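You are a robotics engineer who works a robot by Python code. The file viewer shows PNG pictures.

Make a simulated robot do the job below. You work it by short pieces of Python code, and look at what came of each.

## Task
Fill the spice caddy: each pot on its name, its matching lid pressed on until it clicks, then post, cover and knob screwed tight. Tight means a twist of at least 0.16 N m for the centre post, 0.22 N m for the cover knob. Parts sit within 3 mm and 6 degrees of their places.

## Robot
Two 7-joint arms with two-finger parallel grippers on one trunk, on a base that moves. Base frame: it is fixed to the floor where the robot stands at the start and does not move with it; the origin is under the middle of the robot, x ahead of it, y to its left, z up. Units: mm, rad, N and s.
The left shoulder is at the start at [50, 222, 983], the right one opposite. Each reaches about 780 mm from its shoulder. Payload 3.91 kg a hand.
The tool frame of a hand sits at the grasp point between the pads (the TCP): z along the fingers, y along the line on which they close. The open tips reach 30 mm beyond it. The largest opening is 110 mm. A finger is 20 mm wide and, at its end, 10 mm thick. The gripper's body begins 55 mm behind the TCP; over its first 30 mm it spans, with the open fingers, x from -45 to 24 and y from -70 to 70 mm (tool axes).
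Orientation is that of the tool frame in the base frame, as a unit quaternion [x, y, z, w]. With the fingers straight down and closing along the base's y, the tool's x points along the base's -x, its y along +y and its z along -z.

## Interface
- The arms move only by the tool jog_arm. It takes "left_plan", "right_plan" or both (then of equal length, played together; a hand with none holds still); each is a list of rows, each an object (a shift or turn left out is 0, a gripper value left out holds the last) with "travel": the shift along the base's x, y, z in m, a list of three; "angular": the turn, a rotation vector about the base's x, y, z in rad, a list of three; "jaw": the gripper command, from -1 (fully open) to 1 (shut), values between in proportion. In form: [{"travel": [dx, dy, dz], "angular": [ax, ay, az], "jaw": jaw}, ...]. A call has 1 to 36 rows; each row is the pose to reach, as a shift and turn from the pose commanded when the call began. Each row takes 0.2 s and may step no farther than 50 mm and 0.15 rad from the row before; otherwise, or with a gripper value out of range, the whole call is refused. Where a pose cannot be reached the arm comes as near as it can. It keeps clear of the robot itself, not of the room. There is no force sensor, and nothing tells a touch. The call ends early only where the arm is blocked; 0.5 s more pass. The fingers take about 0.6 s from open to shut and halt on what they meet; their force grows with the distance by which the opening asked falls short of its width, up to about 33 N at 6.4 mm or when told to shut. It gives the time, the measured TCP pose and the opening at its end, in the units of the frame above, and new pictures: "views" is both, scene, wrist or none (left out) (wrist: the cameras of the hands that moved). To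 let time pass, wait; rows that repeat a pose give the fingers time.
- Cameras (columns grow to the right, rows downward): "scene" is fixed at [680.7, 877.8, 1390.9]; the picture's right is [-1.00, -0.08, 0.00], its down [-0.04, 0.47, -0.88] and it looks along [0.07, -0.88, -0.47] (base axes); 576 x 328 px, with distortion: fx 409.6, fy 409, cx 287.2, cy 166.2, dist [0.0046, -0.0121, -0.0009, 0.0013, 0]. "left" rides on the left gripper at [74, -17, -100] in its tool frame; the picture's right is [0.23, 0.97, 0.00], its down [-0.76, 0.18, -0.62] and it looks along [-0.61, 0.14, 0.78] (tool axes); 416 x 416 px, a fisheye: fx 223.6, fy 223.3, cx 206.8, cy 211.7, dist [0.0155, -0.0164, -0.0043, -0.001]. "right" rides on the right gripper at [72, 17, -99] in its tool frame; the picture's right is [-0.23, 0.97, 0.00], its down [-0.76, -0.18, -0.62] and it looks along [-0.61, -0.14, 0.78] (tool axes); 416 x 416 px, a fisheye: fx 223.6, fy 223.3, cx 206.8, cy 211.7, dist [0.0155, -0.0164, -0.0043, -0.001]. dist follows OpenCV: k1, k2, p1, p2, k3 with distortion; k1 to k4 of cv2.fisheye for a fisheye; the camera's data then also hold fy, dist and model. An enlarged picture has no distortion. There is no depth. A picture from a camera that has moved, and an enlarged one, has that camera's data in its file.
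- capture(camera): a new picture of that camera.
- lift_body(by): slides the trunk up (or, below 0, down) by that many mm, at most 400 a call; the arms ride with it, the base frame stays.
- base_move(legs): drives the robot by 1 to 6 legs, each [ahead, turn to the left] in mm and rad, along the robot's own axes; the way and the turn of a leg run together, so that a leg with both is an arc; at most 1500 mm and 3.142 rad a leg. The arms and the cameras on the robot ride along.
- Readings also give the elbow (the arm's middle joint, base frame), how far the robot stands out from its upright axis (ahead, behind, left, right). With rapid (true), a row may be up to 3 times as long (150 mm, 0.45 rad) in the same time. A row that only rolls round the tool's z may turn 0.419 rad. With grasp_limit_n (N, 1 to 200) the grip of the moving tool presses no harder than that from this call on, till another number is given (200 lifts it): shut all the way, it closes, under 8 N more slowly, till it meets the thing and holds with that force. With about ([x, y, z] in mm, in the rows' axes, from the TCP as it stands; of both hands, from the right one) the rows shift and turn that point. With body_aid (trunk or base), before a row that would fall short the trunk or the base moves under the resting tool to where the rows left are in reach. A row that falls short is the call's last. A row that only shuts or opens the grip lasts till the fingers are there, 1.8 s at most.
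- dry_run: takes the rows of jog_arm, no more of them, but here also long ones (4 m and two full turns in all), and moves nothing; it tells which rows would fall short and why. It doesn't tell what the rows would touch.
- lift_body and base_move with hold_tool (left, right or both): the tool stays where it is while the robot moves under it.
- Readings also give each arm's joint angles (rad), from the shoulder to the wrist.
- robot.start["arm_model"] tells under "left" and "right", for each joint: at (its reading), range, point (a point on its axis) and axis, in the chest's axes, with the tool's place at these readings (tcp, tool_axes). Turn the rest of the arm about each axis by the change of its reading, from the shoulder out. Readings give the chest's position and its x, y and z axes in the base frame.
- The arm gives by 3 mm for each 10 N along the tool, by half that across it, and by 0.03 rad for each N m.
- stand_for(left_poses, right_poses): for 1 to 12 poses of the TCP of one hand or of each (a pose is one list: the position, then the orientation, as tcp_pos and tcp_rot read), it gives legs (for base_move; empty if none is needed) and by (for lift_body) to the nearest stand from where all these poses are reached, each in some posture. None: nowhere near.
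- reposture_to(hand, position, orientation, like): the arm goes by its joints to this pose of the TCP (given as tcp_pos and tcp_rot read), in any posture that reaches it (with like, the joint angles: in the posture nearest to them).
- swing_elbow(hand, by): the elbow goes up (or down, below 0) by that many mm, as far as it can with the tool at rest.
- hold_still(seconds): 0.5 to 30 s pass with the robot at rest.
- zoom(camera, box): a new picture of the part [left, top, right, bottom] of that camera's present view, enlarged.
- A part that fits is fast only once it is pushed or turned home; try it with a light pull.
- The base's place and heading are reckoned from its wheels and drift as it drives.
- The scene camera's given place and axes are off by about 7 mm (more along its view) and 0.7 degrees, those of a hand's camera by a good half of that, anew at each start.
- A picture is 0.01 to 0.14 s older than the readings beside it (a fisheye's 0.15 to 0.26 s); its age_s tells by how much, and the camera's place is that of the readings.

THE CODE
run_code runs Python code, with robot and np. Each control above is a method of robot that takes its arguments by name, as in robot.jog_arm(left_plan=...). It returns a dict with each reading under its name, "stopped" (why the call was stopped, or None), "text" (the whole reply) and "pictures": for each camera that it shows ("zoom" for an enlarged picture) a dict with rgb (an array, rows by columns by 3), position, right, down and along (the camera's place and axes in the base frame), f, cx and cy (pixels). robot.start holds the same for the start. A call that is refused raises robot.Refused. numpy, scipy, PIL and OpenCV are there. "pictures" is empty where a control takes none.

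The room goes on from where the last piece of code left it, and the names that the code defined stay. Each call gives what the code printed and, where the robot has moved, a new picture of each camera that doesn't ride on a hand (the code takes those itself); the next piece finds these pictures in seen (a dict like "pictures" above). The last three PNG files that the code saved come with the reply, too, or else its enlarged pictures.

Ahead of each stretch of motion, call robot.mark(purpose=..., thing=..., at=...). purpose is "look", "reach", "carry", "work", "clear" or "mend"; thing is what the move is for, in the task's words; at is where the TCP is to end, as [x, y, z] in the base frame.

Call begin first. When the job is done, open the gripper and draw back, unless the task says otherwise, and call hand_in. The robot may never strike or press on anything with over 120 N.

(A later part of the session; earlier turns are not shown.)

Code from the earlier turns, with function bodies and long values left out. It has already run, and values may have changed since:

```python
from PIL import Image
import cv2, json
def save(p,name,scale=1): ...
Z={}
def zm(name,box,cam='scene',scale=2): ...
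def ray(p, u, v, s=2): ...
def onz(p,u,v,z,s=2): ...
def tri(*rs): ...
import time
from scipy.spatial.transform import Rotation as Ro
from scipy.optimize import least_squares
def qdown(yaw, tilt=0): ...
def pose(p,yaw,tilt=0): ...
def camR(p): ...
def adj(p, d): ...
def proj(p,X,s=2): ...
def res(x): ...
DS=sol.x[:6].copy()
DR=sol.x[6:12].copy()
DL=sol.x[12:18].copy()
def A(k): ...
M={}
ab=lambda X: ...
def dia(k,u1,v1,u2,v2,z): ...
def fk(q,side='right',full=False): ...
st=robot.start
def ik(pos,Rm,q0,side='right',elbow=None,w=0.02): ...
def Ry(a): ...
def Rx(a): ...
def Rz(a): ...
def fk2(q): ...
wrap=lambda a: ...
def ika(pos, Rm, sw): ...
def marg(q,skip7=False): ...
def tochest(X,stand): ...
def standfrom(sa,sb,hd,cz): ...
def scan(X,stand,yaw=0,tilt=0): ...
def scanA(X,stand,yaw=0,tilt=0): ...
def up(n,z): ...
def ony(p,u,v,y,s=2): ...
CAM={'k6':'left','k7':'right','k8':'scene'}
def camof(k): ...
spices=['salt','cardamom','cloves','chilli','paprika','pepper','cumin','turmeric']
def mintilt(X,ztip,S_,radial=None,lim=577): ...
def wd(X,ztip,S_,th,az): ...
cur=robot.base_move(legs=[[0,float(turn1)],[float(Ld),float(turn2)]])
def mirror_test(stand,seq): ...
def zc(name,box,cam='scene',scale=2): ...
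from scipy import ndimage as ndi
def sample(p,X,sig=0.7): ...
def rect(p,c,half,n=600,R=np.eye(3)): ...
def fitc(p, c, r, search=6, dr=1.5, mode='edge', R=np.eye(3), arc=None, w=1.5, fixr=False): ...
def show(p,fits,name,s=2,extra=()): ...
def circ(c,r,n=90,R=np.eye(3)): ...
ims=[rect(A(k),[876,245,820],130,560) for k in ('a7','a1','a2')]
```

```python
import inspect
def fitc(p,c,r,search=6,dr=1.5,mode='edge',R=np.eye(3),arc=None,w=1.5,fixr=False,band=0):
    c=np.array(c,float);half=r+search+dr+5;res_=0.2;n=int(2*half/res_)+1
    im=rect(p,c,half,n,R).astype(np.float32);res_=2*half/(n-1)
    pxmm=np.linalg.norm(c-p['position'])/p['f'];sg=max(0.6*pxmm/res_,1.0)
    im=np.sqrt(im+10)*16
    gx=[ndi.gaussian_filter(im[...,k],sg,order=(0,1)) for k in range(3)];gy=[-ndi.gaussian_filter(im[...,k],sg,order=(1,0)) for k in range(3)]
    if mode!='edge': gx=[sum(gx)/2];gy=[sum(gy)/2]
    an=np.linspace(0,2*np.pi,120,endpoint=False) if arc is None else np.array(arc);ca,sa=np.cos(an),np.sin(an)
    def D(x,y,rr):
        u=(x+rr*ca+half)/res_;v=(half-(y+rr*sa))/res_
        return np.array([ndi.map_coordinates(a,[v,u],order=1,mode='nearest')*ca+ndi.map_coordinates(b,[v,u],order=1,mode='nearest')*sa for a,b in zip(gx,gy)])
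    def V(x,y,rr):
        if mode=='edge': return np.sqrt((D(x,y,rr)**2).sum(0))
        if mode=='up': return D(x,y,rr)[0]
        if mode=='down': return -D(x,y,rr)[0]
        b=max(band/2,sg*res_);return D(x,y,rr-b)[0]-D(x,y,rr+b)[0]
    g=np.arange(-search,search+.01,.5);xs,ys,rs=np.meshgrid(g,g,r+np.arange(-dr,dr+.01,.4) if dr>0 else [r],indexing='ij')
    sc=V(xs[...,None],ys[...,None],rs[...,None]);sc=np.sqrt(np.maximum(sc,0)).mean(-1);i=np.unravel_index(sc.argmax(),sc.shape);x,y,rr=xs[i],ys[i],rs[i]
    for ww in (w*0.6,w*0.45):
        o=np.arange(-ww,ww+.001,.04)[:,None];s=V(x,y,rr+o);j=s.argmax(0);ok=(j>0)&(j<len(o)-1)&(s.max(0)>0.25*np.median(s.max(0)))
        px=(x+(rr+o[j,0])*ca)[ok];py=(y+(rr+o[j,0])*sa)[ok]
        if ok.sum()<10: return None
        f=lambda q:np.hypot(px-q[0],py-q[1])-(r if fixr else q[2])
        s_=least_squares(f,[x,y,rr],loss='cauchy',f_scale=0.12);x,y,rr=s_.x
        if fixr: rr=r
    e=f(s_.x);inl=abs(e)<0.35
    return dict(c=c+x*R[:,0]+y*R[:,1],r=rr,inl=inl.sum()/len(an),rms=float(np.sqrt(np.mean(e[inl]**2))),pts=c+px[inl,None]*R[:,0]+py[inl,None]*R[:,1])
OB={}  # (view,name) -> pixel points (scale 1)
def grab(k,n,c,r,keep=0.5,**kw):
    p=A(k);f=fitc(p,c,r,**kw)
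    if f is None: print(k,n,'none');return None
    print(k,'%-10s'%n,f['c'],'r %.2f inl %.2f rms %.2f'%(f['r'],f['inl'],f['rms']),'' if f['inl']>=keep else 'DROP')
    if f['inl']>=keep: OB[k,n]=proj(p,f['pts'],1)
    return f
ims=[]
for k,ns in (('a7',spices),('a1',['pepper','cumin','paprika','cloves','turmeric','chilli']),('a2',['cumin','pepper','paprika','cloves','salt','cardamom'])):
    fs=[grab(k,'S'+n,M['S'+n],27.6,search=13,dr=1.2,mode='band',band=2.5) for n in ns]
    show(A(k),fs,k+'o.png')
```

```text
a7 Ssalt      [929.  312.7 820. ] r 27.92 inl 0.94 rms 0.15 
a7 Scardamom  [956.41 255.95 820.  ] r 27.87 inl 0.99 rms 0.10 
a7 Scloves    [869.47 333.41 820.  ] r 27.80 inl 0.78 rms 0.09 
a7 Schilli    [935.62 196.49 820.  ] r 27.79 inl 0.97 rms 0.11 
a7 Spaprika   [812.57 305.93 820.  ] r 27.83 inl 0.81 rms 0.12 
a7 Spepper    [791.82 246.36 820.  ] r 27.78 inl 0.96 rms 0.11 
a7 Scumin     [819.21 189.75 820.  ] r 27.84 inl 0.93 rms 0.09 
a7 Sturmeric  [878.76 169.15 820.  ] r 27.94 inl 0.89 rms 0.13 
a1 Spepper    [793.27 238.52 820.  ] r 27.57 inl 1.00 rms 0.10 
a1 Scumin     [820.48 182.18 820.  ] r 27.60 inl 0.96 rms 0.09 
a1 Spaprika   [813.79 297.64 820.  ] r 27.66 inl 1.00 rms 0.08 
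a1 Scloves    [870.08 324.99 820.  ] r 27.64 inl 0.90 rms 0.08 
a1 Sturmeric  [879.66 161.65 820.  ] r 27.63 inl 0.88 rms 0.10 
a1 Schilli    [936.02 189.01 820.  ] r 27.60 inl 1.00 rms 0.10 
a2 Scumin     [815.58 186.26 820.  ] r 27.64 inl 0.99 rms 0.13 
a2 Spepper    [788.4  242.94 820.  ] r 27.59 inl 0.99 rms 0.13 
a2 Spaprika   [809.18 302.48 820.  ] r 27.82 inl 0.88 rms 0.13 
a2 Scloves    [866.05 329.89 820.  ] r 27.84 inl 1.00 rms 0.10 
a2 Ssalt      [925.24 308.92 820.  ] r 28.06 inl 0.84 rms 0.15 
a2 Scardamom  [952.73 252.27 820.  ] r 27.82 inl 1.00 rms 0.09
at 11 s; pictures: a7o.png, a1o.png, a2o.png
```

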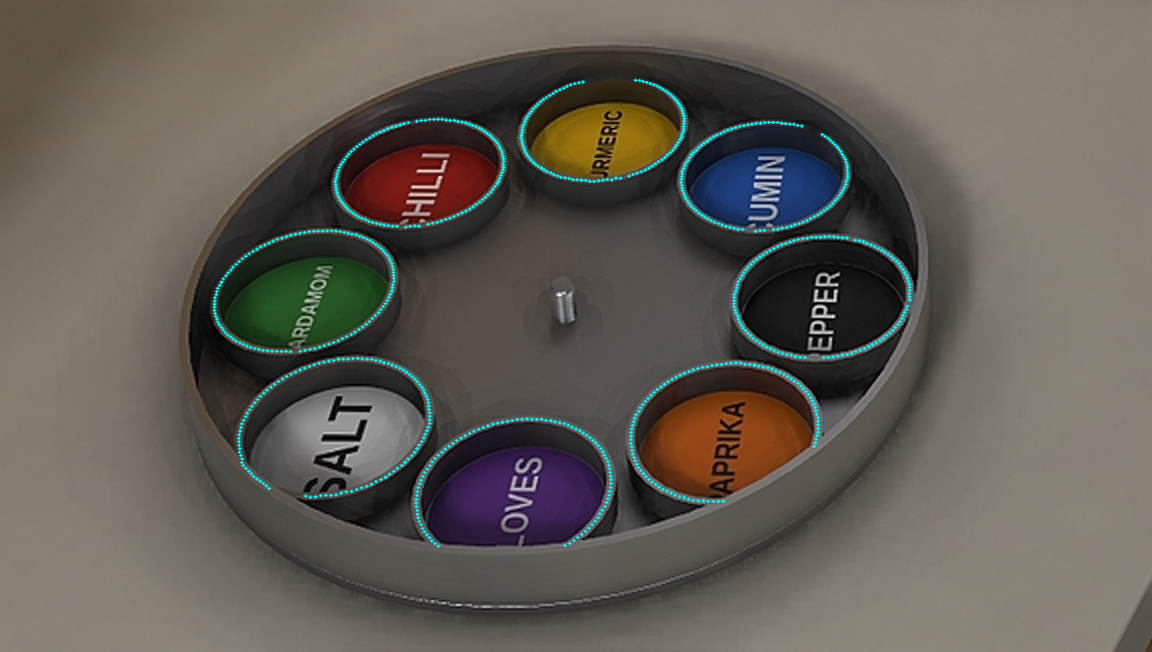

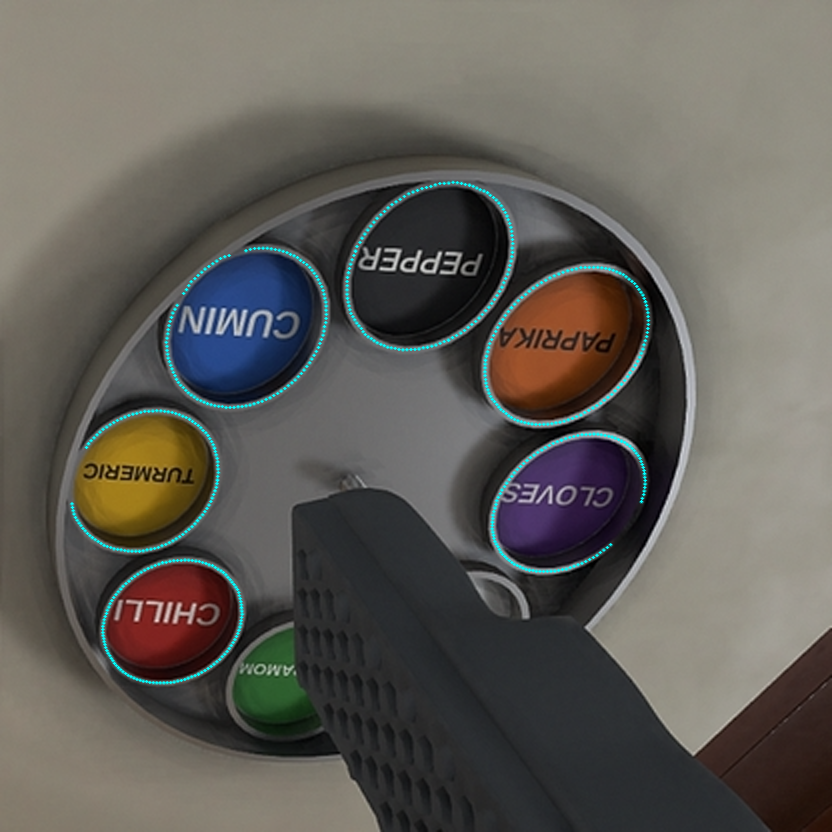

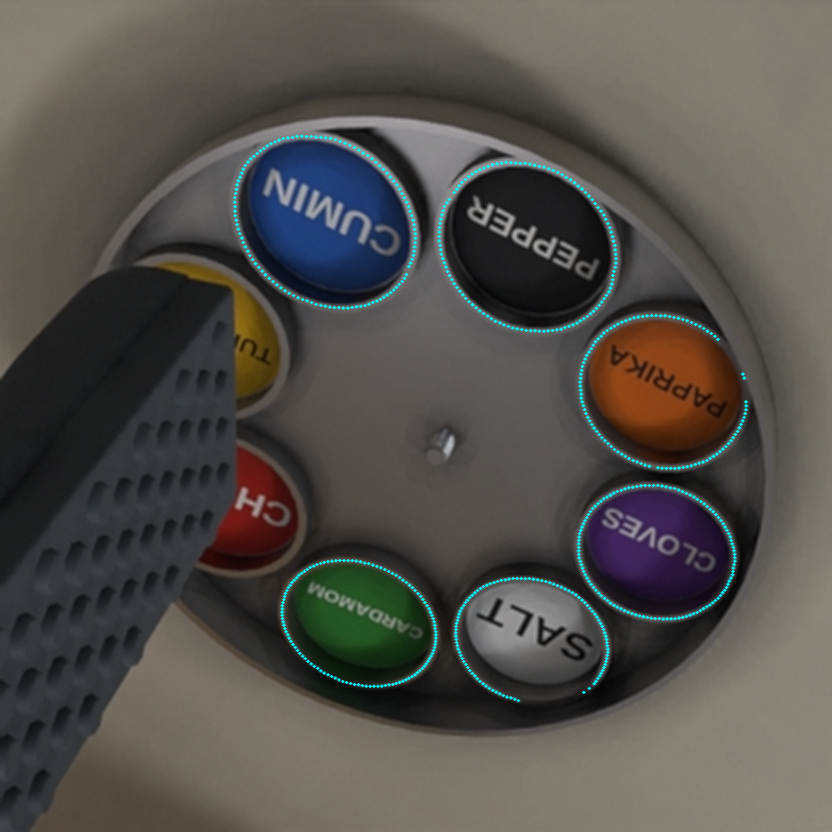

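```python
def vis(p,c,r,m=3):
    uv=proj(p,circ(c,r,24),1);h,w=p['rgb'].shape[:2]
    fr=np.mean((uv[:,0]>m)&(uv[:,0]<w-m)&(uv[:,1]>m)&(uv[:,1]<h-m));return fr*(((np.array(c)-p['position'])@p['along'])>0)
def grabboard(k,names=None,search=10):
    fs=[]
    for n in (names or spices+['L'+s for s in spices]):
        if vis(A(k),M[n],29)<0.95: continue
        if n[0]=='L': fs.append(grab(k,n,M[n],28,search=search,dr=1.2,mode='edge',keep=0.55))
        else: fs.append(grab(k,n,M[n],25.3,search=search,dr=1.2,mode='band',band=0.8,keep=0.55))
    return show(A(k),fs,k+'o.png')
for k in ('a3','a4'): grabboard(k)
ims=[grabboard(k,search=4) for k in ('s1','s2','s3')]
Image.fromarray(np.vstack(ims)).save('c.png')
```

```text
a3 cloves     [ 594.34 -333.4   854.  ] r 25.25 inl 1.00 rms 0.08 
a3 chilli     [ 685.75 -111.39  854.  ] r 24.99 inl 1.00 rms 0.08 
a3 turmeric   [ 751.95 -155.64  854.  ] r 24.85 inl 1.00 rms 0.07 
a3 Lsalt      [ 701.13 -240.46  820.5 ] r 28.17 inl 1.00 rms 0.10 
a3 Lcardamom  [ 824.8 -440.3  820.5] r 28.20 inl 0.94 rms 0.12 
a3 Lchilli    [ 732.67 -406.9   820.5 ] r 28.20 inl 0.99 rms 0.13 
a3 Lpaprika   [ 612.49 -256.22  820.5 ] r 28.09 inl 1.00 rms 0.11 
a3 Lturmeric  [ 645.   -179.42  820.5 ] r 28.01 inl 0.97 rms 0.13 
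a4 salt       [ 783.01 -527.14  854.  ] r 26.33 inl 0.19 rms 0.16 DROP
a4 cardamom   [ 682.13 -537.86  854.  ] r 26.27 inl 0.48 rms 0.16 DROP
a4 cloves     [ 594.32 -333.51  854.  ] r 25.86 inl 0.90 rms 0.13 
a4 paprika    [ 858.38 -526.68  854.  ] r 26.72 inl 0.42 rms 0.17 DROP
a4 pepper     [ 526.31 -483.39  854.  ] r 26.38 inl 0.90 rms 0.14 
a4 cumin      [ 739.29 -583.09  854.  ] r 27.02 inl 0.76 rms 0.14 
a4 turmeric   [ 752.18 -155.97  854.  ] r 24.96 inl 0.89 rms 0.15 
a4 Lsalt      [ 701.11 -240.57  820.5 ] r 28.14 inl 0.93 rms 0.13 
a4 Lcardamom  [ 824.82 -440.13  820.5 ] r 28.14 inl 0.72 rms 0.20 
a4 Lcloves    [ 833.02 -594.65  820.5 ] r 28.30 inl 0.71 rms 0.15 
a4 Lchilli    [ 732.72 -406.72  820.5 ] r 28.44 inl 0.77 rms 0.14 
a4 Lpaprika   [ 612.41 -256.25  820.5 ] r 28.00 inl 0.94 rms 0.16 
a4 Lpepper    [ 610.98 -483.5   820.5 ] r 28.70 inl 0.53 rms 0.15 DROP
a4 Lcumin     [ 547.27 -410.63  820.5 ] r 27.98 inl 0.76 rms 0.13 
a4 Lturmeric  [ 644.96 -179.68  820.5 ] r 27.85 inl 0.88 rms 0.13 
s1 salt       [ 774.79 -532.14  854.  ] r 24.43 inl 0.59 rms 0.18 
s1 cardamom   [ 678.92 -542.1   854.  ] r 25.70 inl 0.58 rms 0.17 
s1 paprika    [ 855.1  -531.15  854.  ] r 25.73 inl 0.63 rms 0.20 
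s1 cumin      [ 735.91 -587.87  854.  ] r 25.54 inl 0.53 rms 0.16 DROP
s1 Lcardamom  [ 822.13 -443.99  820.5 ] r 28.63 inl 0.64 rms 0.15 
s1 Lcloves    [ 829.78 -598.41  820.5 ] r 28.72 inl 0.36 rms 0.17 DROP
s1 Lchilli    [ 729.24 -410.78  820.5 ] r 28.55 inl 0.70 rms 0.17 
s2 cardamom   [ 679.16 -542.    854.  ] r 25.72 inl 0.57 rms 0.17 
s2 cloves     [ 590.39 -338.18  854.  ] r 25.01 inl 0.77 rms 0.12 
s2 pepper     [ 521.63 -488.42  854.  ] r 25.29 inl 0.72 rms 0.18 
s2 Lchilli    [ 729.49 -410.85  820.5 ] r 28.52 inl 0.75 rms 0.16 
s2 Lpepper    [ 606.85 -488.31  820.5 ] r 28.45 inl 0.65 rms 0.18 
s2 Lcumin     [ 543.43 -415.19  820.5 ] r 29.19 inl 0.68 rms 0.14 
s3 chilli     [ 682.79 -114.96  854.  ] r 25.03 inl 0.86 rms 0.13 
s3 turmeric   [ 749.12 -159.03  854.  ] r 25.02 inl 0.62 rms 0.14 
s3 Lsalt      [ 697.97 -243.47  820.5 ] r 28.56 inl 0.74 rms 0.12 
s3 Lpaprika   [ 608.63 -259.85  820.5 ] r 28.65 inl 0.78 rms 0.17 
s3 Lturmeric  [ 641.9  -182.61  820.5 ] r 28.86 inl 0.60 rms 0.14
at 11 s; pictures: s2o.png, s3o.png, c.png
```

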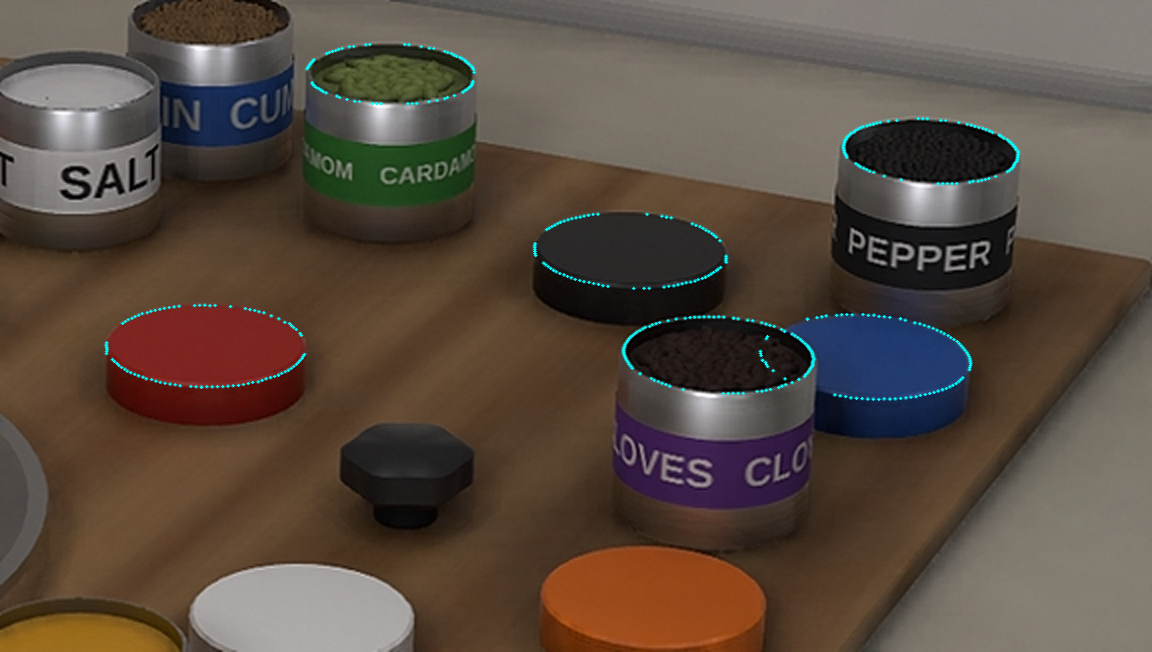

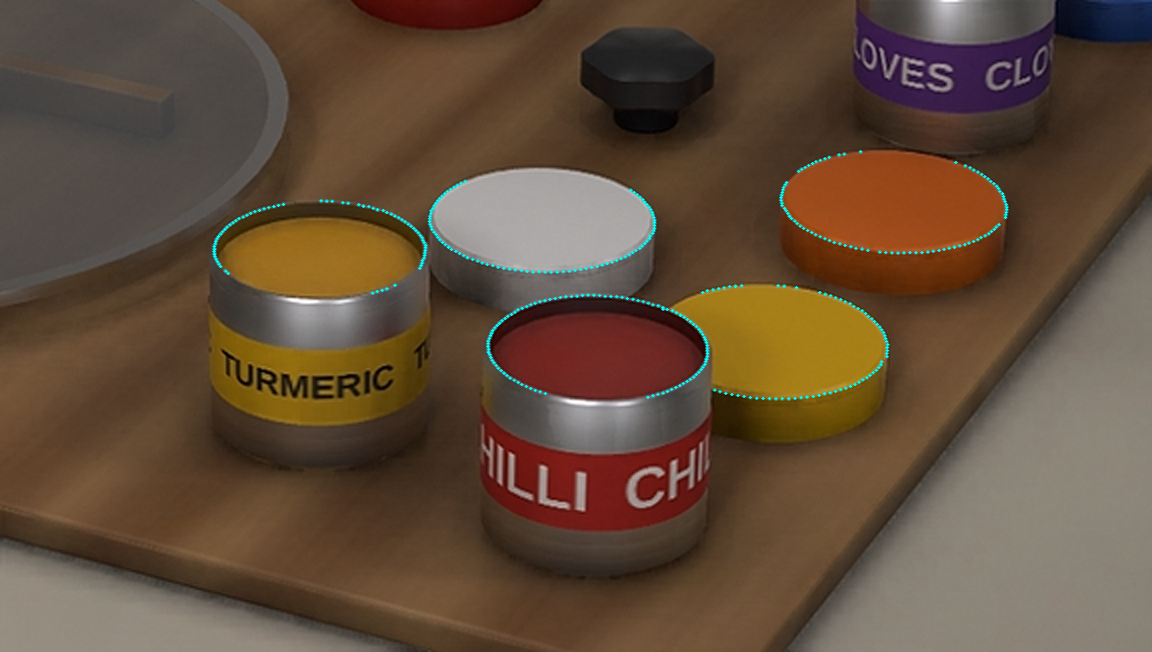

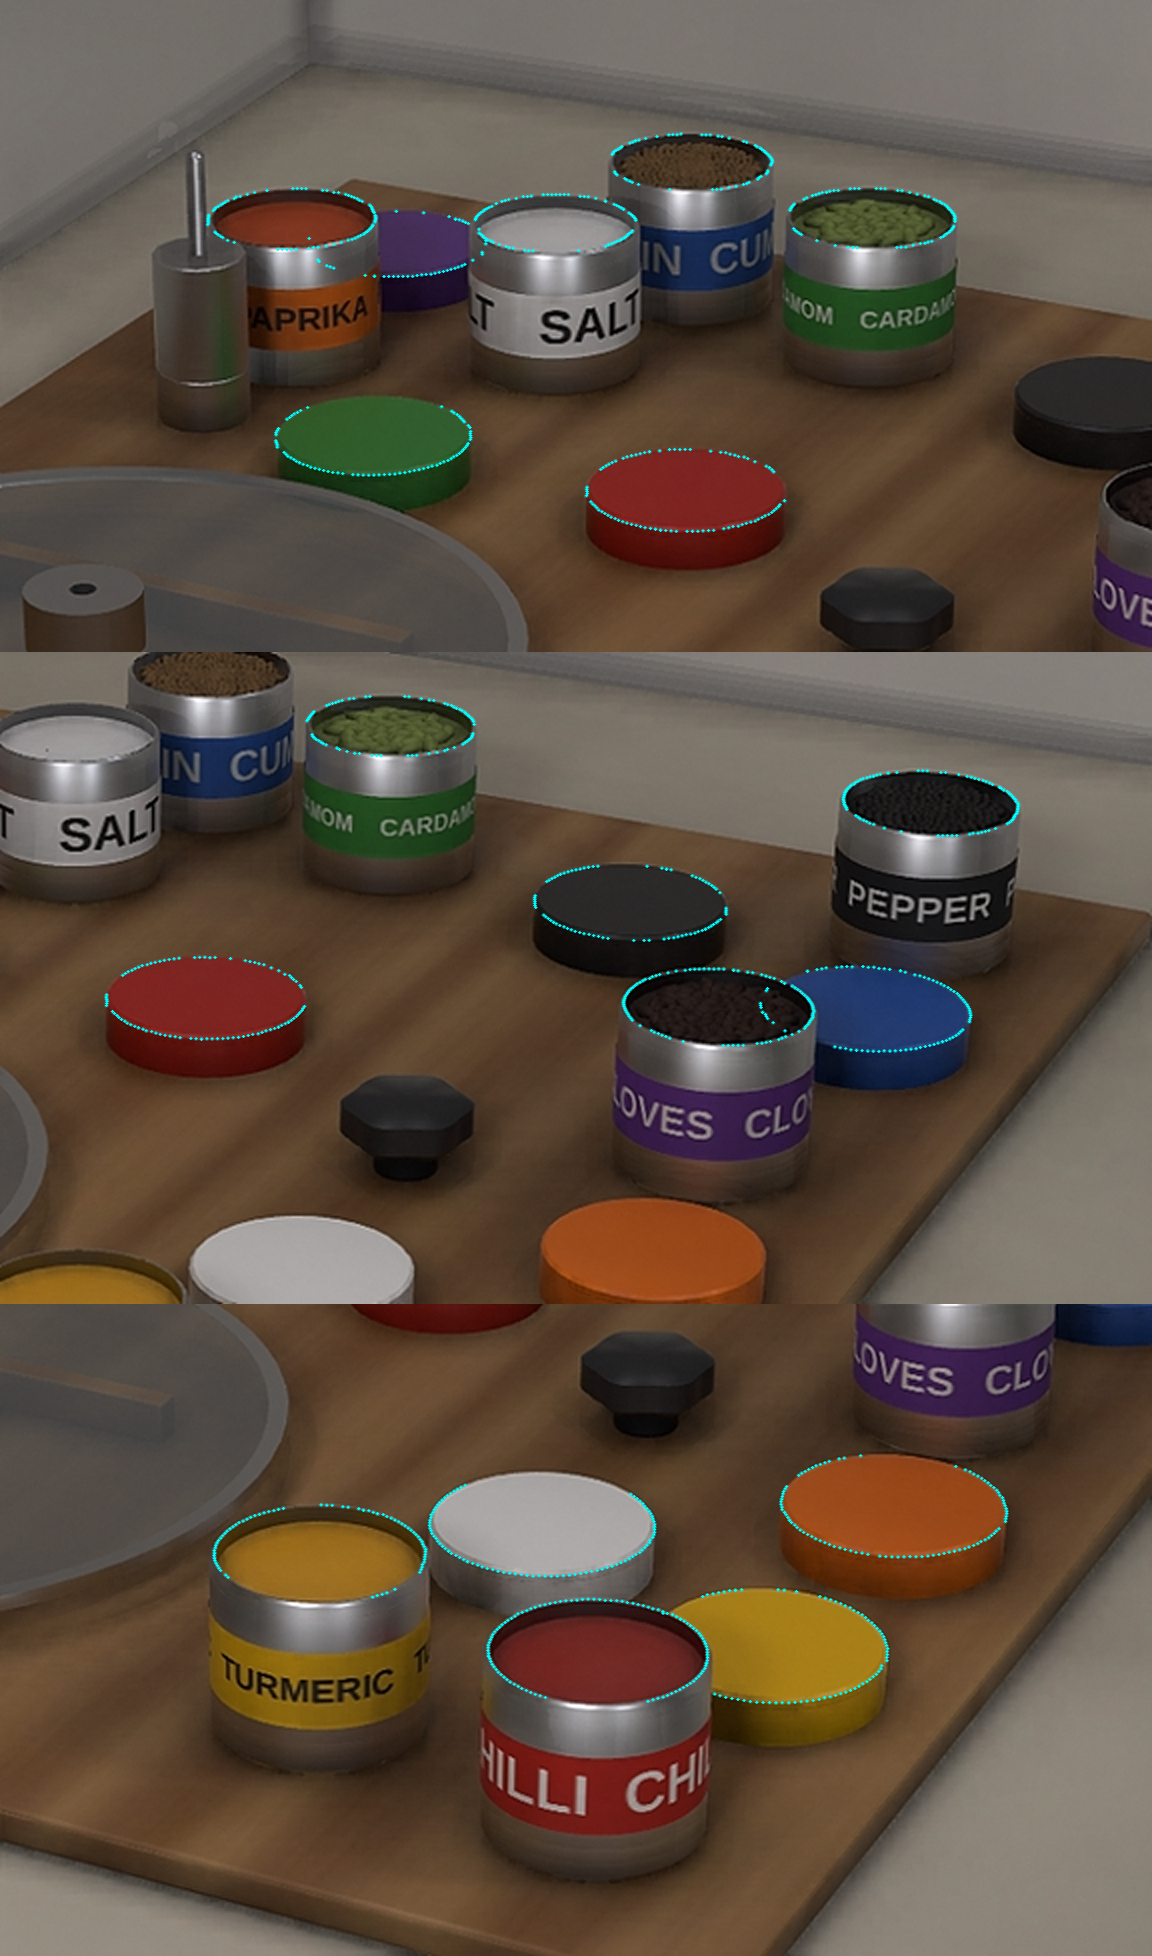

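```python
zc('f1',[100,175,170,245],'right');zc('f2',[265,145,335,215],'right');zc('f3',[255,20,325,60],'scene')
```

```text
at 11 s; pictures: f1.png, f2.png, f3.png
```

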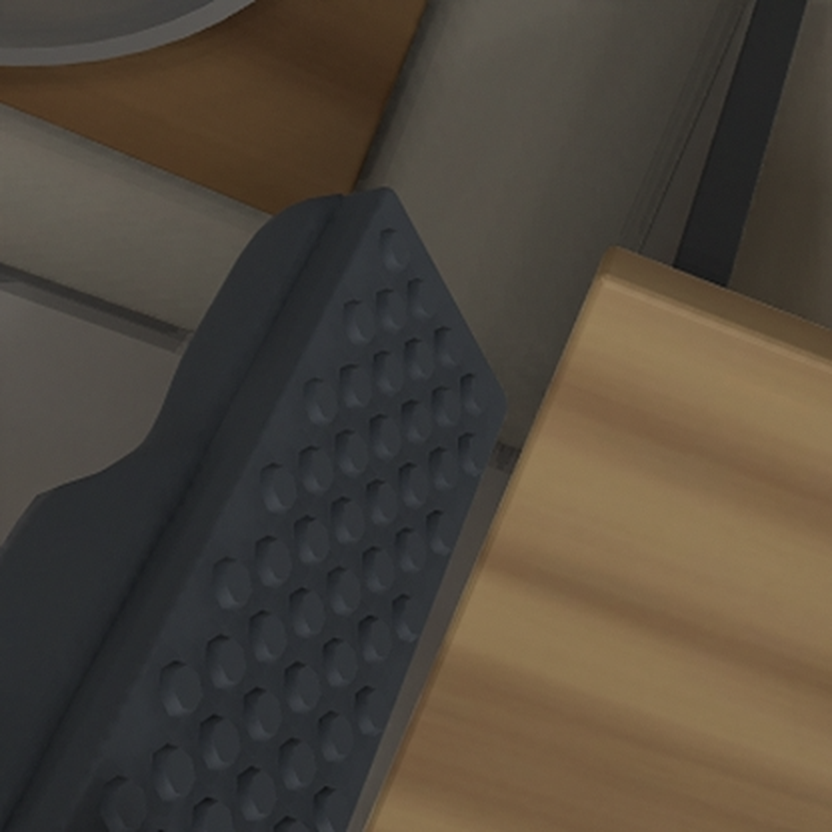

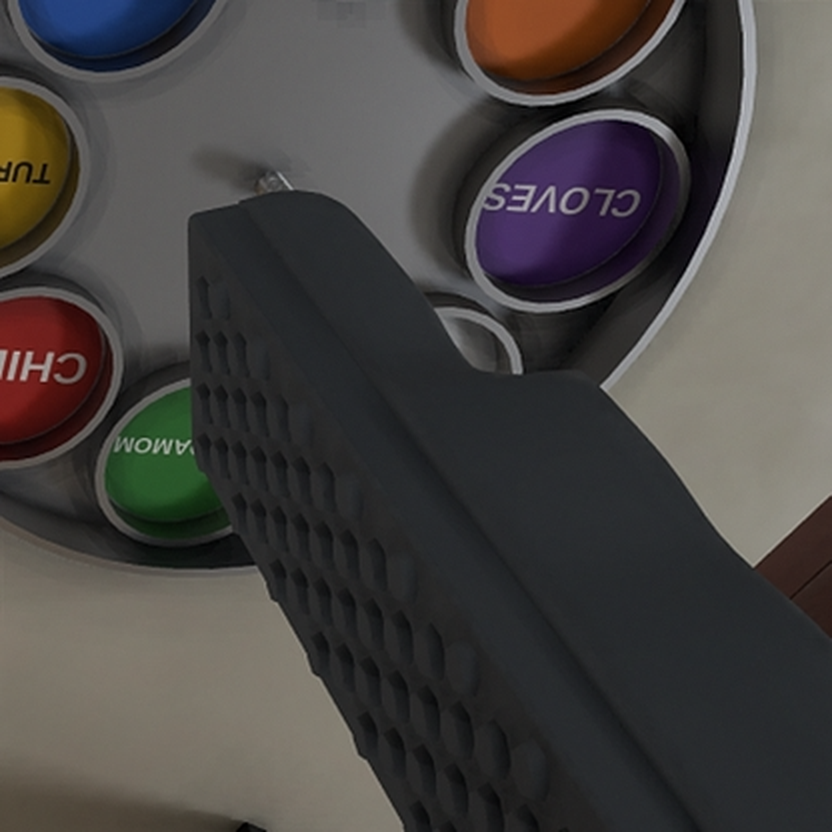

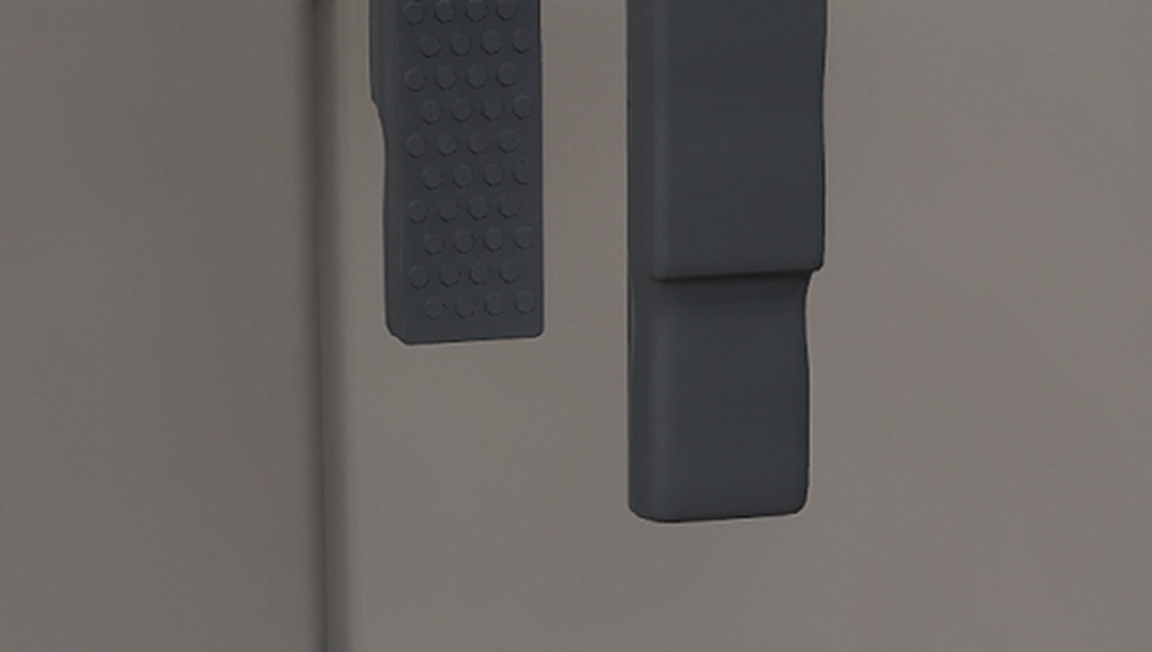

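```python
PT=[]  # (view,name,u,v (scale 1),sigma mm)
ZC={'pot':854.,'lid':820.5,'ring':820.}
def cls(n): return 'lid' if n[0]=='L' else 'ring' if n[0]=='S' else 'pot' if n.split('@')[0] in spices else None
def center_of(k,n):
    p=A(k);z=M[n][2];P_=np.array([onz(p,u,v,z,1) for u,v in OB[k,n]])
    s=least_squares(lambda q:np.hypot(P_[:,0]-q[0],P_[:,1]-q[1])-q[2],[*P_[:,:2].mean(0),27]);return proj(p,np.r_[s.x[:2],z],1)[0]
bad={('s2','Lcumin'),('s1','salt'),('s3','Lturmeric')}
for (k,n) in OB:
    if (k,n) in bad: continue
    sg=0.1 if n[0]=='S' else 0.15 if k=='a3' else 0.3 if k[0]=='s' else 0.6
    PT.append((k,n,*center_of(k,n),sg))
def click(k,n,u,v,sg=0.4,s=2): PT.append((k,n,(u+.5)/s-.5,(v+.5)/s-.5,sg))
click('s1','salt',555,225);click('s1','cumin',692,162);click('s2','Lcumin',872,357,.6);click('s3','Lturmeric',772,342,.6)
click('a4','salt',389,658,1);click('a4','paprika',438,746,1);click('a4','cardamom',293,518,1);click('a4','Lpepper',346,405,1)
click('s1','post',195.5,154);click('a4','post',469,787,.7);click('s4','cover',563,288.5,.2);click('a5','cover',456.5,532,.2)
click('s2','knob',407,445,.6);click('a3','knob',244,436,.6);click('s5','stud',547,372,.3);click('a2','stud',436,454,.4)
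click('g3','tcorner',783,248,1);click('g3','bcorner',431,345,1)
n0=len(PT)
for k,n,u,v in [('r1','Lcumin',349,381),('r1','cloves',638,529),('r2','Lpaprika',184,376),('r2','Lturmeric',423,406),('r3','stud',434,397),('g4','tcorner',182,281),('g4','bcorner',641,530),('g5','Lcumin',58,245),('g5','cloves',211,386),('g5','post',111,685),('g5','paprika',69,612)]: click(k,n,u,v,1.0)
M['tcorner']=np.array([325.7,-623.9,800]);M['bcorner']=np.array([450.3,-517.3,808.7])
GRP={k:'start_r' for k in('r1','r2','r3','g4')};GRP['g5']='start_l';GRP.update({k:'p1r' for k in('a1','a3','a4','a5','f1','f2')});GRP['a2']='p1l'
def TP(rd,side='right'): return np.array(rd[side+'_tcp_pos'],float),Ro.from_quat(rd[side+'_tcp_rot']).as_matrix()
POSE={'p1r':TP(cur),'p1l':TP(cur,'left'),'start_r':TP(st),'start_l':TP(st,'left')}
# tool points: (view, group, tool xyz, u, v, sigma mm)
TL=[]
def tclick(k,g,X,u,v,sg,s=2): TL.append((k,g,np.array(X,float),(u+.5)/s-.5,(v+.5)/s-.5,sg))
tclick('f1','p1r',(10,-54.9,30),388,183,.5);tclick('f1','p1r',(-10,-54.9,30),509,410,.5);tclick('f2','p1r',(10,54.9,30),188,211,.5);tclick('f2','p1r',(-10,54.9,30),193,468,.5)
tclick('f3','p1r',(0,-54.9,30),474,341,.4);tclick('f3','p1r',(0,63,30),729,519,.8);tclick('a6','p1l',(0,-55,30),628,491,.4);tclick('a6','p1l',(0,63,30),853,635,.8)
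for k,g,X,u,v in [('g1','start_r',(0,-55,30),314,402),('g1','start_r',(0,63,30),431,562),('g2','start_l',(0,-55,30),360,283),('g2','start_l',(0,63,30),582,560)]: tclick(k,g,X,u,v,.8)
SLOTK={'cardamom':0,'salt':1,'cloves':2,'paprika':3,'pepper':4,'cumin':5,'turmeric':6,'chilli':7}
PAR={'scene':DS.copy(),'right':DR.copy(),'left':DL.copy(),'odo':np.zeros(3),'zc':np.array([854,820.5,820.]),'cad':np.array([874,251,82.4,0.058])}
def gT(g,P):
    # world correction of a pose group: R, pivot, shift
    d=P.get('g_'+g,np.zeros(6));R=Ro.from_rotvec(d[3:]).as_matrix();c=POSE[g][0];tt=c-R@c+d[:3]
    if g.startswith('start'):
        Ro_=Rz(P['odo'][2]);R,tt=Ro_@R,Ro_@tt+np.r_[P['odo'][:2],0]
    return R,tt
def camP(k,P,noise=True):
    q=adj(Z[k],P[camof(k)])
    if k in GRP and noise:
        R,tt=gT(GRP[k],P);q['position']=R@q['position']+tt
        for a in('right','down','along'):q[a]=R@q[a]
    return q
def objX(n,P):
    c=cls(n)
    if c=='ring':
        a=P['cad'][3]+SLOTK[n[1:]]*np.pi/4;return np.r_[P['cad'][:2]+P['cad'][2]*np.array([np.cos(a),np.sin(a)]),P['zc'][2]]
    if n=='stud': return np.r_[P['cad'][:2],P['o_stud'][2]]
    X=P['o_'+n].copy()
    if c and '@' not in n: X[2]=P['zc'][0 if c=='pot' else 1]
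    return X
def solveBA(verbose=True):
    global DS,DR,DL
    for k,n,*_ in PT:
        if cls(n)!='ring' and 'o_'+n not in PAR: PAR['o_'+n]=M[n].copy()
    for g in POSE: PAR.setdefault('g_'+g,np.zeros(6))
    keys=list(PAR);sz=np.cumsum([0]+[len(PAR[k]) for k in keys]);x0=np.concatenate([PAR[k] for k in keys])
    un=lambda x:{k:x[sz[i]:sz[i+1]] for i,k in enumerate(keys)}
    views=sorted({o[0] for o in PT}|{o[0] for o in TL})
    def f(x):
        P=un(x);C={k:camP(k,P) for k in views};r=[];XX={}
        def rr(p,X,u,v,sg):
            c=(X-p['position'])@camR(p);d=np.array([(u-p['cx'])/p['f'],(v-p['cy'])/p['f']])
            e=(c[:2]/c[2]-d)*c[2]; n_=np.linalg.norm(d)
            if n_>1e-6: dn=d/n_; e=e+dn*(e@dn)*(1/np.sqrt(1+n_*n_)-1)
            return e/sg
        for k,n,u,v,sg in PT:
            if n not in XX: XX[n]=objX(n,P)
            r.append(rr(C[k],XX[n],u,v,sg))
        for k,g,X,u,v,sg in TL:
            R,tt=gT(g,P);r.append(rr(C[k],R@(POSE[g][0]+POSE[g][1]@X)+tt,u,v,sg))
        r+=[P['scene']/[8,8,10,.015,.015,.015],P['right']/[2.5,2.5,4,.005,.005,.005],P['left']/[2.5,2.5,4,.005,.005,.005],P['odo']/[5,5,.008]]
        for k in keys:
            if k[:2]=='g_': r.append(P[k]/GSIG)
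            if k[:2]=='o_': r.append((P[k]-M[k[2:]])/200)
        return np.concatenate(r)
    s=least_squares(f,x0,x_scale='jac',loss='soft_l1',f_scale=2,max_nfev=25);P=un(s.x)
    for k in keys: PAR[k]=P[k].copy()
    DS,DR,DL=PAR['scene'],PAR['right'],PAR['left']
    J=s.jac;cov=np.linalg.pinv(J.T@J);sd=un(np.sqrt(np.diag(cov)))
    for n in {o[1] for o in PT}|{'S'+s_ for s_ in spices}: M[n]=objX(n,PAR)
    if verbose:
        with np.printoptions(precision=4):
            print('cost',s.cost,len(s.fun))
            for k in('scene','right','left','odo','zc','cad'):print(k,PAR[k],'+-',sd[k])
        e=s.fun[:2*(len(PT)+len(TL))].reshape(-1,2)
        for o,ee in zip(PT+TL,e):
            if np.abs(ee).max()>2.5: print('  big',o[0],o[1],ee*o[-1])
    return s,sd
GSIG=np.array([.5,.5,.5,.001,.001,.001])
t0=time.time();s,sd=solveBA();print(time.time()-t0)
for n in M: print(n,M[n])
```

```text
cost 38.61492812142244 297
scene [ 0.3645 -1.8617  8.3506  0.0126 -0.012   0.006 ] +- [1.6803 0.7572 2.1796 0.0006 0.0018 0.0011]
right [ -0.7242  -1.9602 -11.9442  -0.0005  -0.0025   0.0058] +- [0.4163 0.3796 0.5862 0.0013 0.0016 0.0017]
left [-1.2343 -1.4582  3.3708  0.002   0.001  -0.001 ] +- [1.172  1.1473 0.6935 0.0018 0.0019 0.002 ]
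odo [0.5197 1.5258 0.0007] +- [1.2922 1.5981 0.0017]
zc [855.8823 822.0918 816.0675] +- [0.7851 0.8534 0.9146]
cad [873.8008 244.6697  82.7886   0.0563] +- [0.7901 0.8022 0.1996 0.002 ]
  big a4 paprika [-0.08  3.54]
19.076858043670654
paprika [ 852.56 -529.    855.88]
salt [ 772.16 -527.4   855.88]
cumin [ 733.44 -585.51  855.88]
cardamom [ 677.36 -539.45  855.88]
pepper [ 520.75 -485.27  855.88]
cloves [ 589.22 -335.2   855.88]
turmeric [ 747.55 -157.31  855.88]
chilli [ 681.37 -112.81  855.88]
Lcloves [ 827.87 -597.89  822.09]
Lcardamom [ 820.   -443.    822.09]
Lchilli [ 727.67 -409.34  822.09]
Lpepper [ 605.44 -486.06  822.09]
Lcumin [ 540.99 -412.75  822.09]
Lsalt [ 696.45 -242.31  822.09]
Lpaprika [ 607.54 -257.94  822.09]
Lturmeric [ 640.29 -180.98  822.09]
knob [ 670.17 -324.96  831.85]
post [ 874.42 -480.78  893.51]
cover [ 881.62 -290.44  842.13]
stud [873.8  244.67 819.82]
Sturmeric [878.46 162.01 816.07]
Scumin [818.65 182.93 816.07]
Spepper [791.14 240.01 816.07]
Spaprika [812.06 299.82 816.07]
Scloves [869.14 327.33 816.07]
Ssalt [928.95 306.41 816.07]
Scardamom [956.46 249.33 816.07]
Schilli [935.54 189.52 816.07]
tcorner [ 323.05 -628.48  798.3 ]
bcorner [ 448.83 -519.18  808.46]
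at 11 s; pictures: none, as the robot has not moved
```

```python
def A(k): return camP(k,PAR)
def side(p,c,half,zr,n=500):
    # vertical plane through c facing the camera
    d=np.array(c[:2])-p['position'][:2];d/=np.linalg.norm(d);rt=np.array([d[1],-d[0],0]);return rt,np.r_[d,0]
def zat(k,c,r,u,v,far=False):
    # height of the point of the cylinder (c,r) that is seen at pixel u,v
    o,d=ray(A(k),u,v);w=o[:2]-c[:2];a=d[:2]@d[:2];b=2*w@d[:2];cc=w@w-r*r;D=max(b*b-4*a*cc,0);s=(-b+(1 if far else -1)*np.sqrt(D))/(2*a);return o[2]+s*d[2]
def rad(k,c,u,v):
    o,d=ray(A(k),u,v);w=c[:2]-o[:2];dd=d[:2]/np.linalg.norm(d[:2]);return abs(w[0]*dd[1]-w[1]*dd[0])
print('pot r',rad('s3',M['chilli'],483,360),rad('s3',M['chilli'],712,360),rad('s3',M['chilli'],482,500),rad('s3',M['chilli'],708,500))
print('pot bottom',zat('s3',M['chilli'],25.5,594,577),zat('s3',M['turmeric'],25.5,320,468),'top',zat('s3',M['chilli'],25.5,597,403))
print('lid r',rad('s3',M['Lpaprika'],780,215),rad('s3',M['Lpaprika'],1007,215),'bottom',zat('s3',M['Lpaprika'],28.6,890,296),zat('s1',M['Lchilli'],28.6,686,569))
c=M['post'];print('post r',rad('s1',c,153,270),rad('s1',c,246,270),rad('s1',c,159,400),rad('s1',c,250,400),'pin',rad('s1',c,188,200),rad('s1',c,205,200))
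print('post z bottom',zat('s1',c,13.5,204,431),'groove',zat('s1',c,13.5,203,384),'top',zat('s1',c,13.5,199,274),'pin base',zat('s1',c,2.5,199,257))
c=M['cover'];print('hub r',rad('s4',c,503,295),rad('s4',c,626,295),'hole',rad('s4',c,550,288),rad('s4',c,576,288),'hub bottom',zat('s4',c,16,565,368))
c=M['knob'];print('knob r',rad('s2',c,340,465),rad('s2',c,475,465),'stem',rad('s2',c,373,510),rad('s2',c,438,510),'bottom',zat('s2',c,8.6,405,529))
zc('b1',[255,108,285,140],'scene');zc('b2',[308,140,340,160],'scene');zc('b3',[212,262,236,282],'scene')
```

```text
pot r 25.83259734131431 25.904983806731746 25.512518645031246 26.31943149262214
pot bottom 810.5873523908579 810.9563320483343 top 855.6246384805496
lid r 28.390408492768984 28.80851055605615 bottom 809.8229934340782 810.4522915658398
post r 13.901317619406967 13.544245253878131 13.701664445262963 13.508022221809995 pin 2.810755742240474 2.171445660345711
post z bottom 811.5498889685201 groove 826.6450924847029 top 861.4286156035588 pin base 862.4788130534663
hub r 15.612120581962103 16.661418564559625 hole 3.204682721916697 3.6127236360810286 hub bottom 826.5324019907388
knob r 18.091788153831743 17.796301766480642 stem 8.9396948608539 8.422481024085709 bottom 811.1443116239535
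at 11 s; pictures: b1.png, b2.png, b3.png
```

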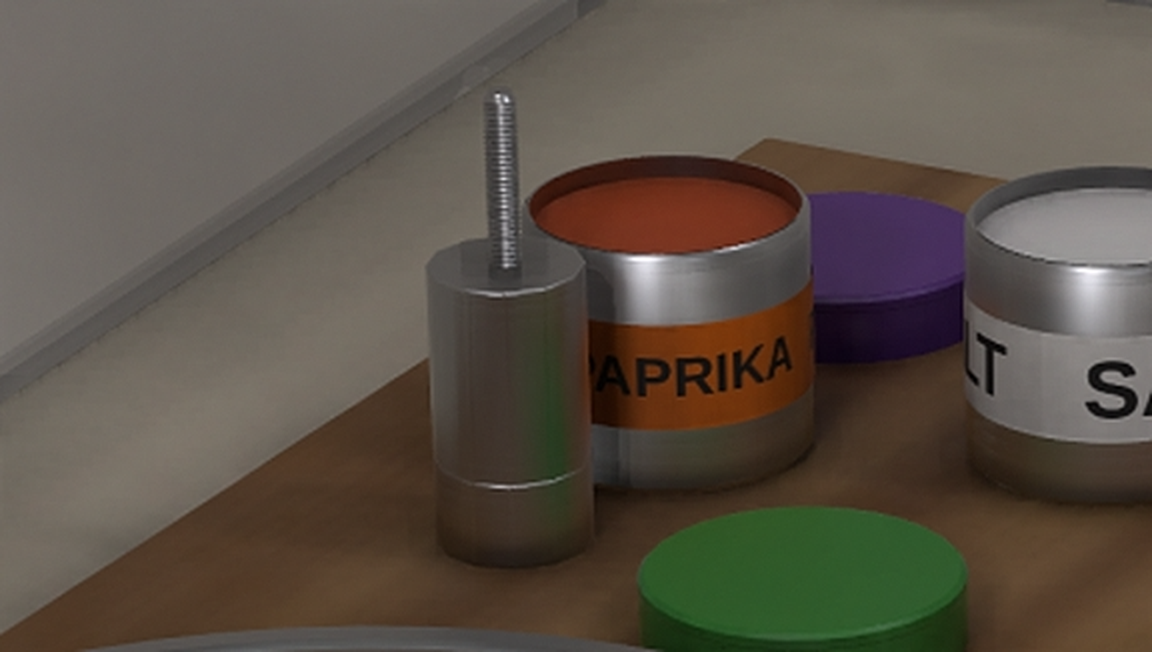

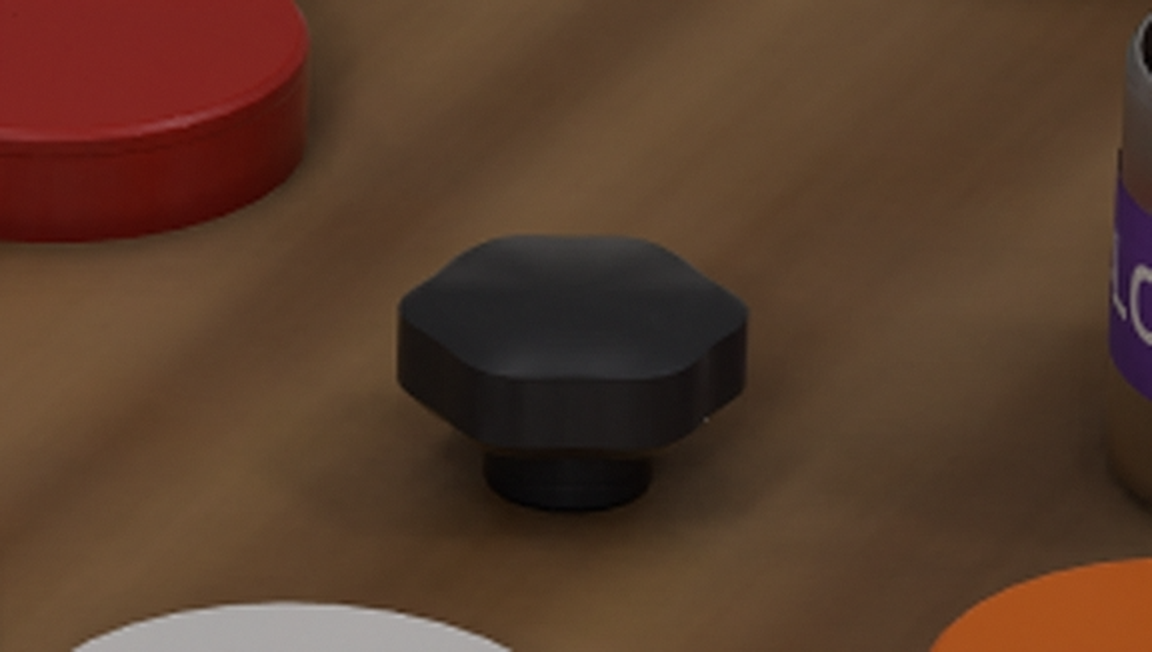

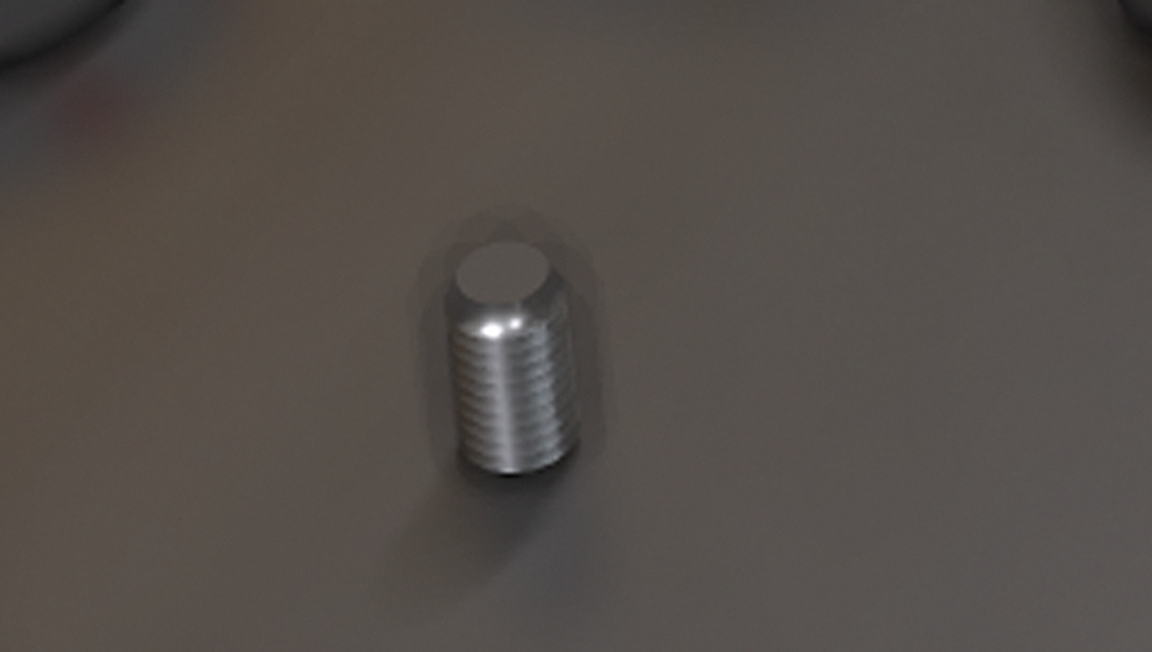

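```python
for k in('a1','a7'):
  for n in('Spaprika','Schilli','Spepper'):
    fi=fitc(A(k),M[n],26.4,search=0.5,dr=.8,mode='up');fo=fitc(A(k),M[n],29,search=.5,dr=.8,mode='down');print(k,n,'in %.2f out %.2f'%(fi['r'],fo['r']),fi['inl'],fo['inl'])
cc=np.r_[M['stud'][:2],0]
res_={}
for k in('a1','a2','a7'):
    f=fitc(A(k),cc+[0,0,828],115,search=5,dr=3,mode='band',band=2.4,w=2);res_[k]=f;print(k,f['c'],f['r'],f['inl'])
X,e=tri(*[(A(k)['position'],(res_[k]['c']-A(k)['position'])/np.linalg.norm(res_[k]['c']-A(k)['position'])) for k in res_]);print('wall top',X,e)
print('stud base',zat('b3',cc,3.5,512,476),'r',rad('b3',cc,452,350),rad('b3',cc,572,350),'top',tri(ray(A('b3'),503,272),(cc,np.array([0,0,1.]))))
print('ring bottom inside',zat('s5',M['Sturmeric'],26.5,612,123,True),zat('s5',M['Scumin'],26.5,830,185,True),zat('s6',M['Scloves'],26.5,495,365,True))
print('wall bottom',zat('s6',cc,116.5,450,590))
c=M['cover']
for k in('s4','a5'):
    f=fitc(A(k),np.r_[c[:2],825],115,search=5,dr=3,mode='band',band=4,w=2);res_[k]=f;print(k,f['c'],f['r'],f['inl'])
X,e=tri(*[(A(k)['position'],(res_[k]['c']-A(k)['position'])/np.linalg.norm(res_[k]['c']-A(k)['position'])) for k in('s4','a5')]);print('cover rim',X,e)
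zc('b4',[185,295,255,328],'scene');zc('b5',[215,150,285,180],'scene')
```

```text
a1 Spaprika in 26.52 out 29.41 0.9833333333333333 0.9583333333333334
a1 Schilli in 26.50 out 29.39 0.9916666666666667 0.95
a1 Spepper in 26.53 out 29.39 0.9916666666666667 0.6416666666666667
a7 Spaprika in 26.56 out 29.41 0.8083333333333333 0.7333333333333333
a7 Schilli in 26.55 out 29.39 0.9583333333333334 0.9833333333333333
a7 Spepper in 26.52 out 29.43 0.9583333333333334 0.8416666666666667
a1 [872.86 243.62 828.  ] 114.38639792243248 0.7916666666666666
a2 [872.26 244.38 828.  ] 114.34660034617968 0.6416666666666667
a7 [873.  247.1 828. ] 114.31194501855607 0.8666666666666667
wall top [873.72 244.58 825.76] [0.10004749257785442, 0.1264207134459572, 0.05562799892148165]
stud base 805.6886096643286 r 3.554632809960083 4.059029083653769 top (array([873.7 , 244.64, 819.74]), [0.11054267779094207, 0.11054267779105842])
ring bottom inside 806.5696695460986 806.5564544347449 806.1438234194615
wall bottom 804.8689872114064
s4 [ 881.87 -293.    825.  ] 114.99612114185457 0.6833333333333333
a5 [ 882.17 -291.13  825.  ] 115.09361165967958 0.925
cover rim [ 881.52 -290.41  826.3 ] [0.10818698356180592, 0.1081869835618653]
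at 11 s; pictures: b4.png, b5.png
```

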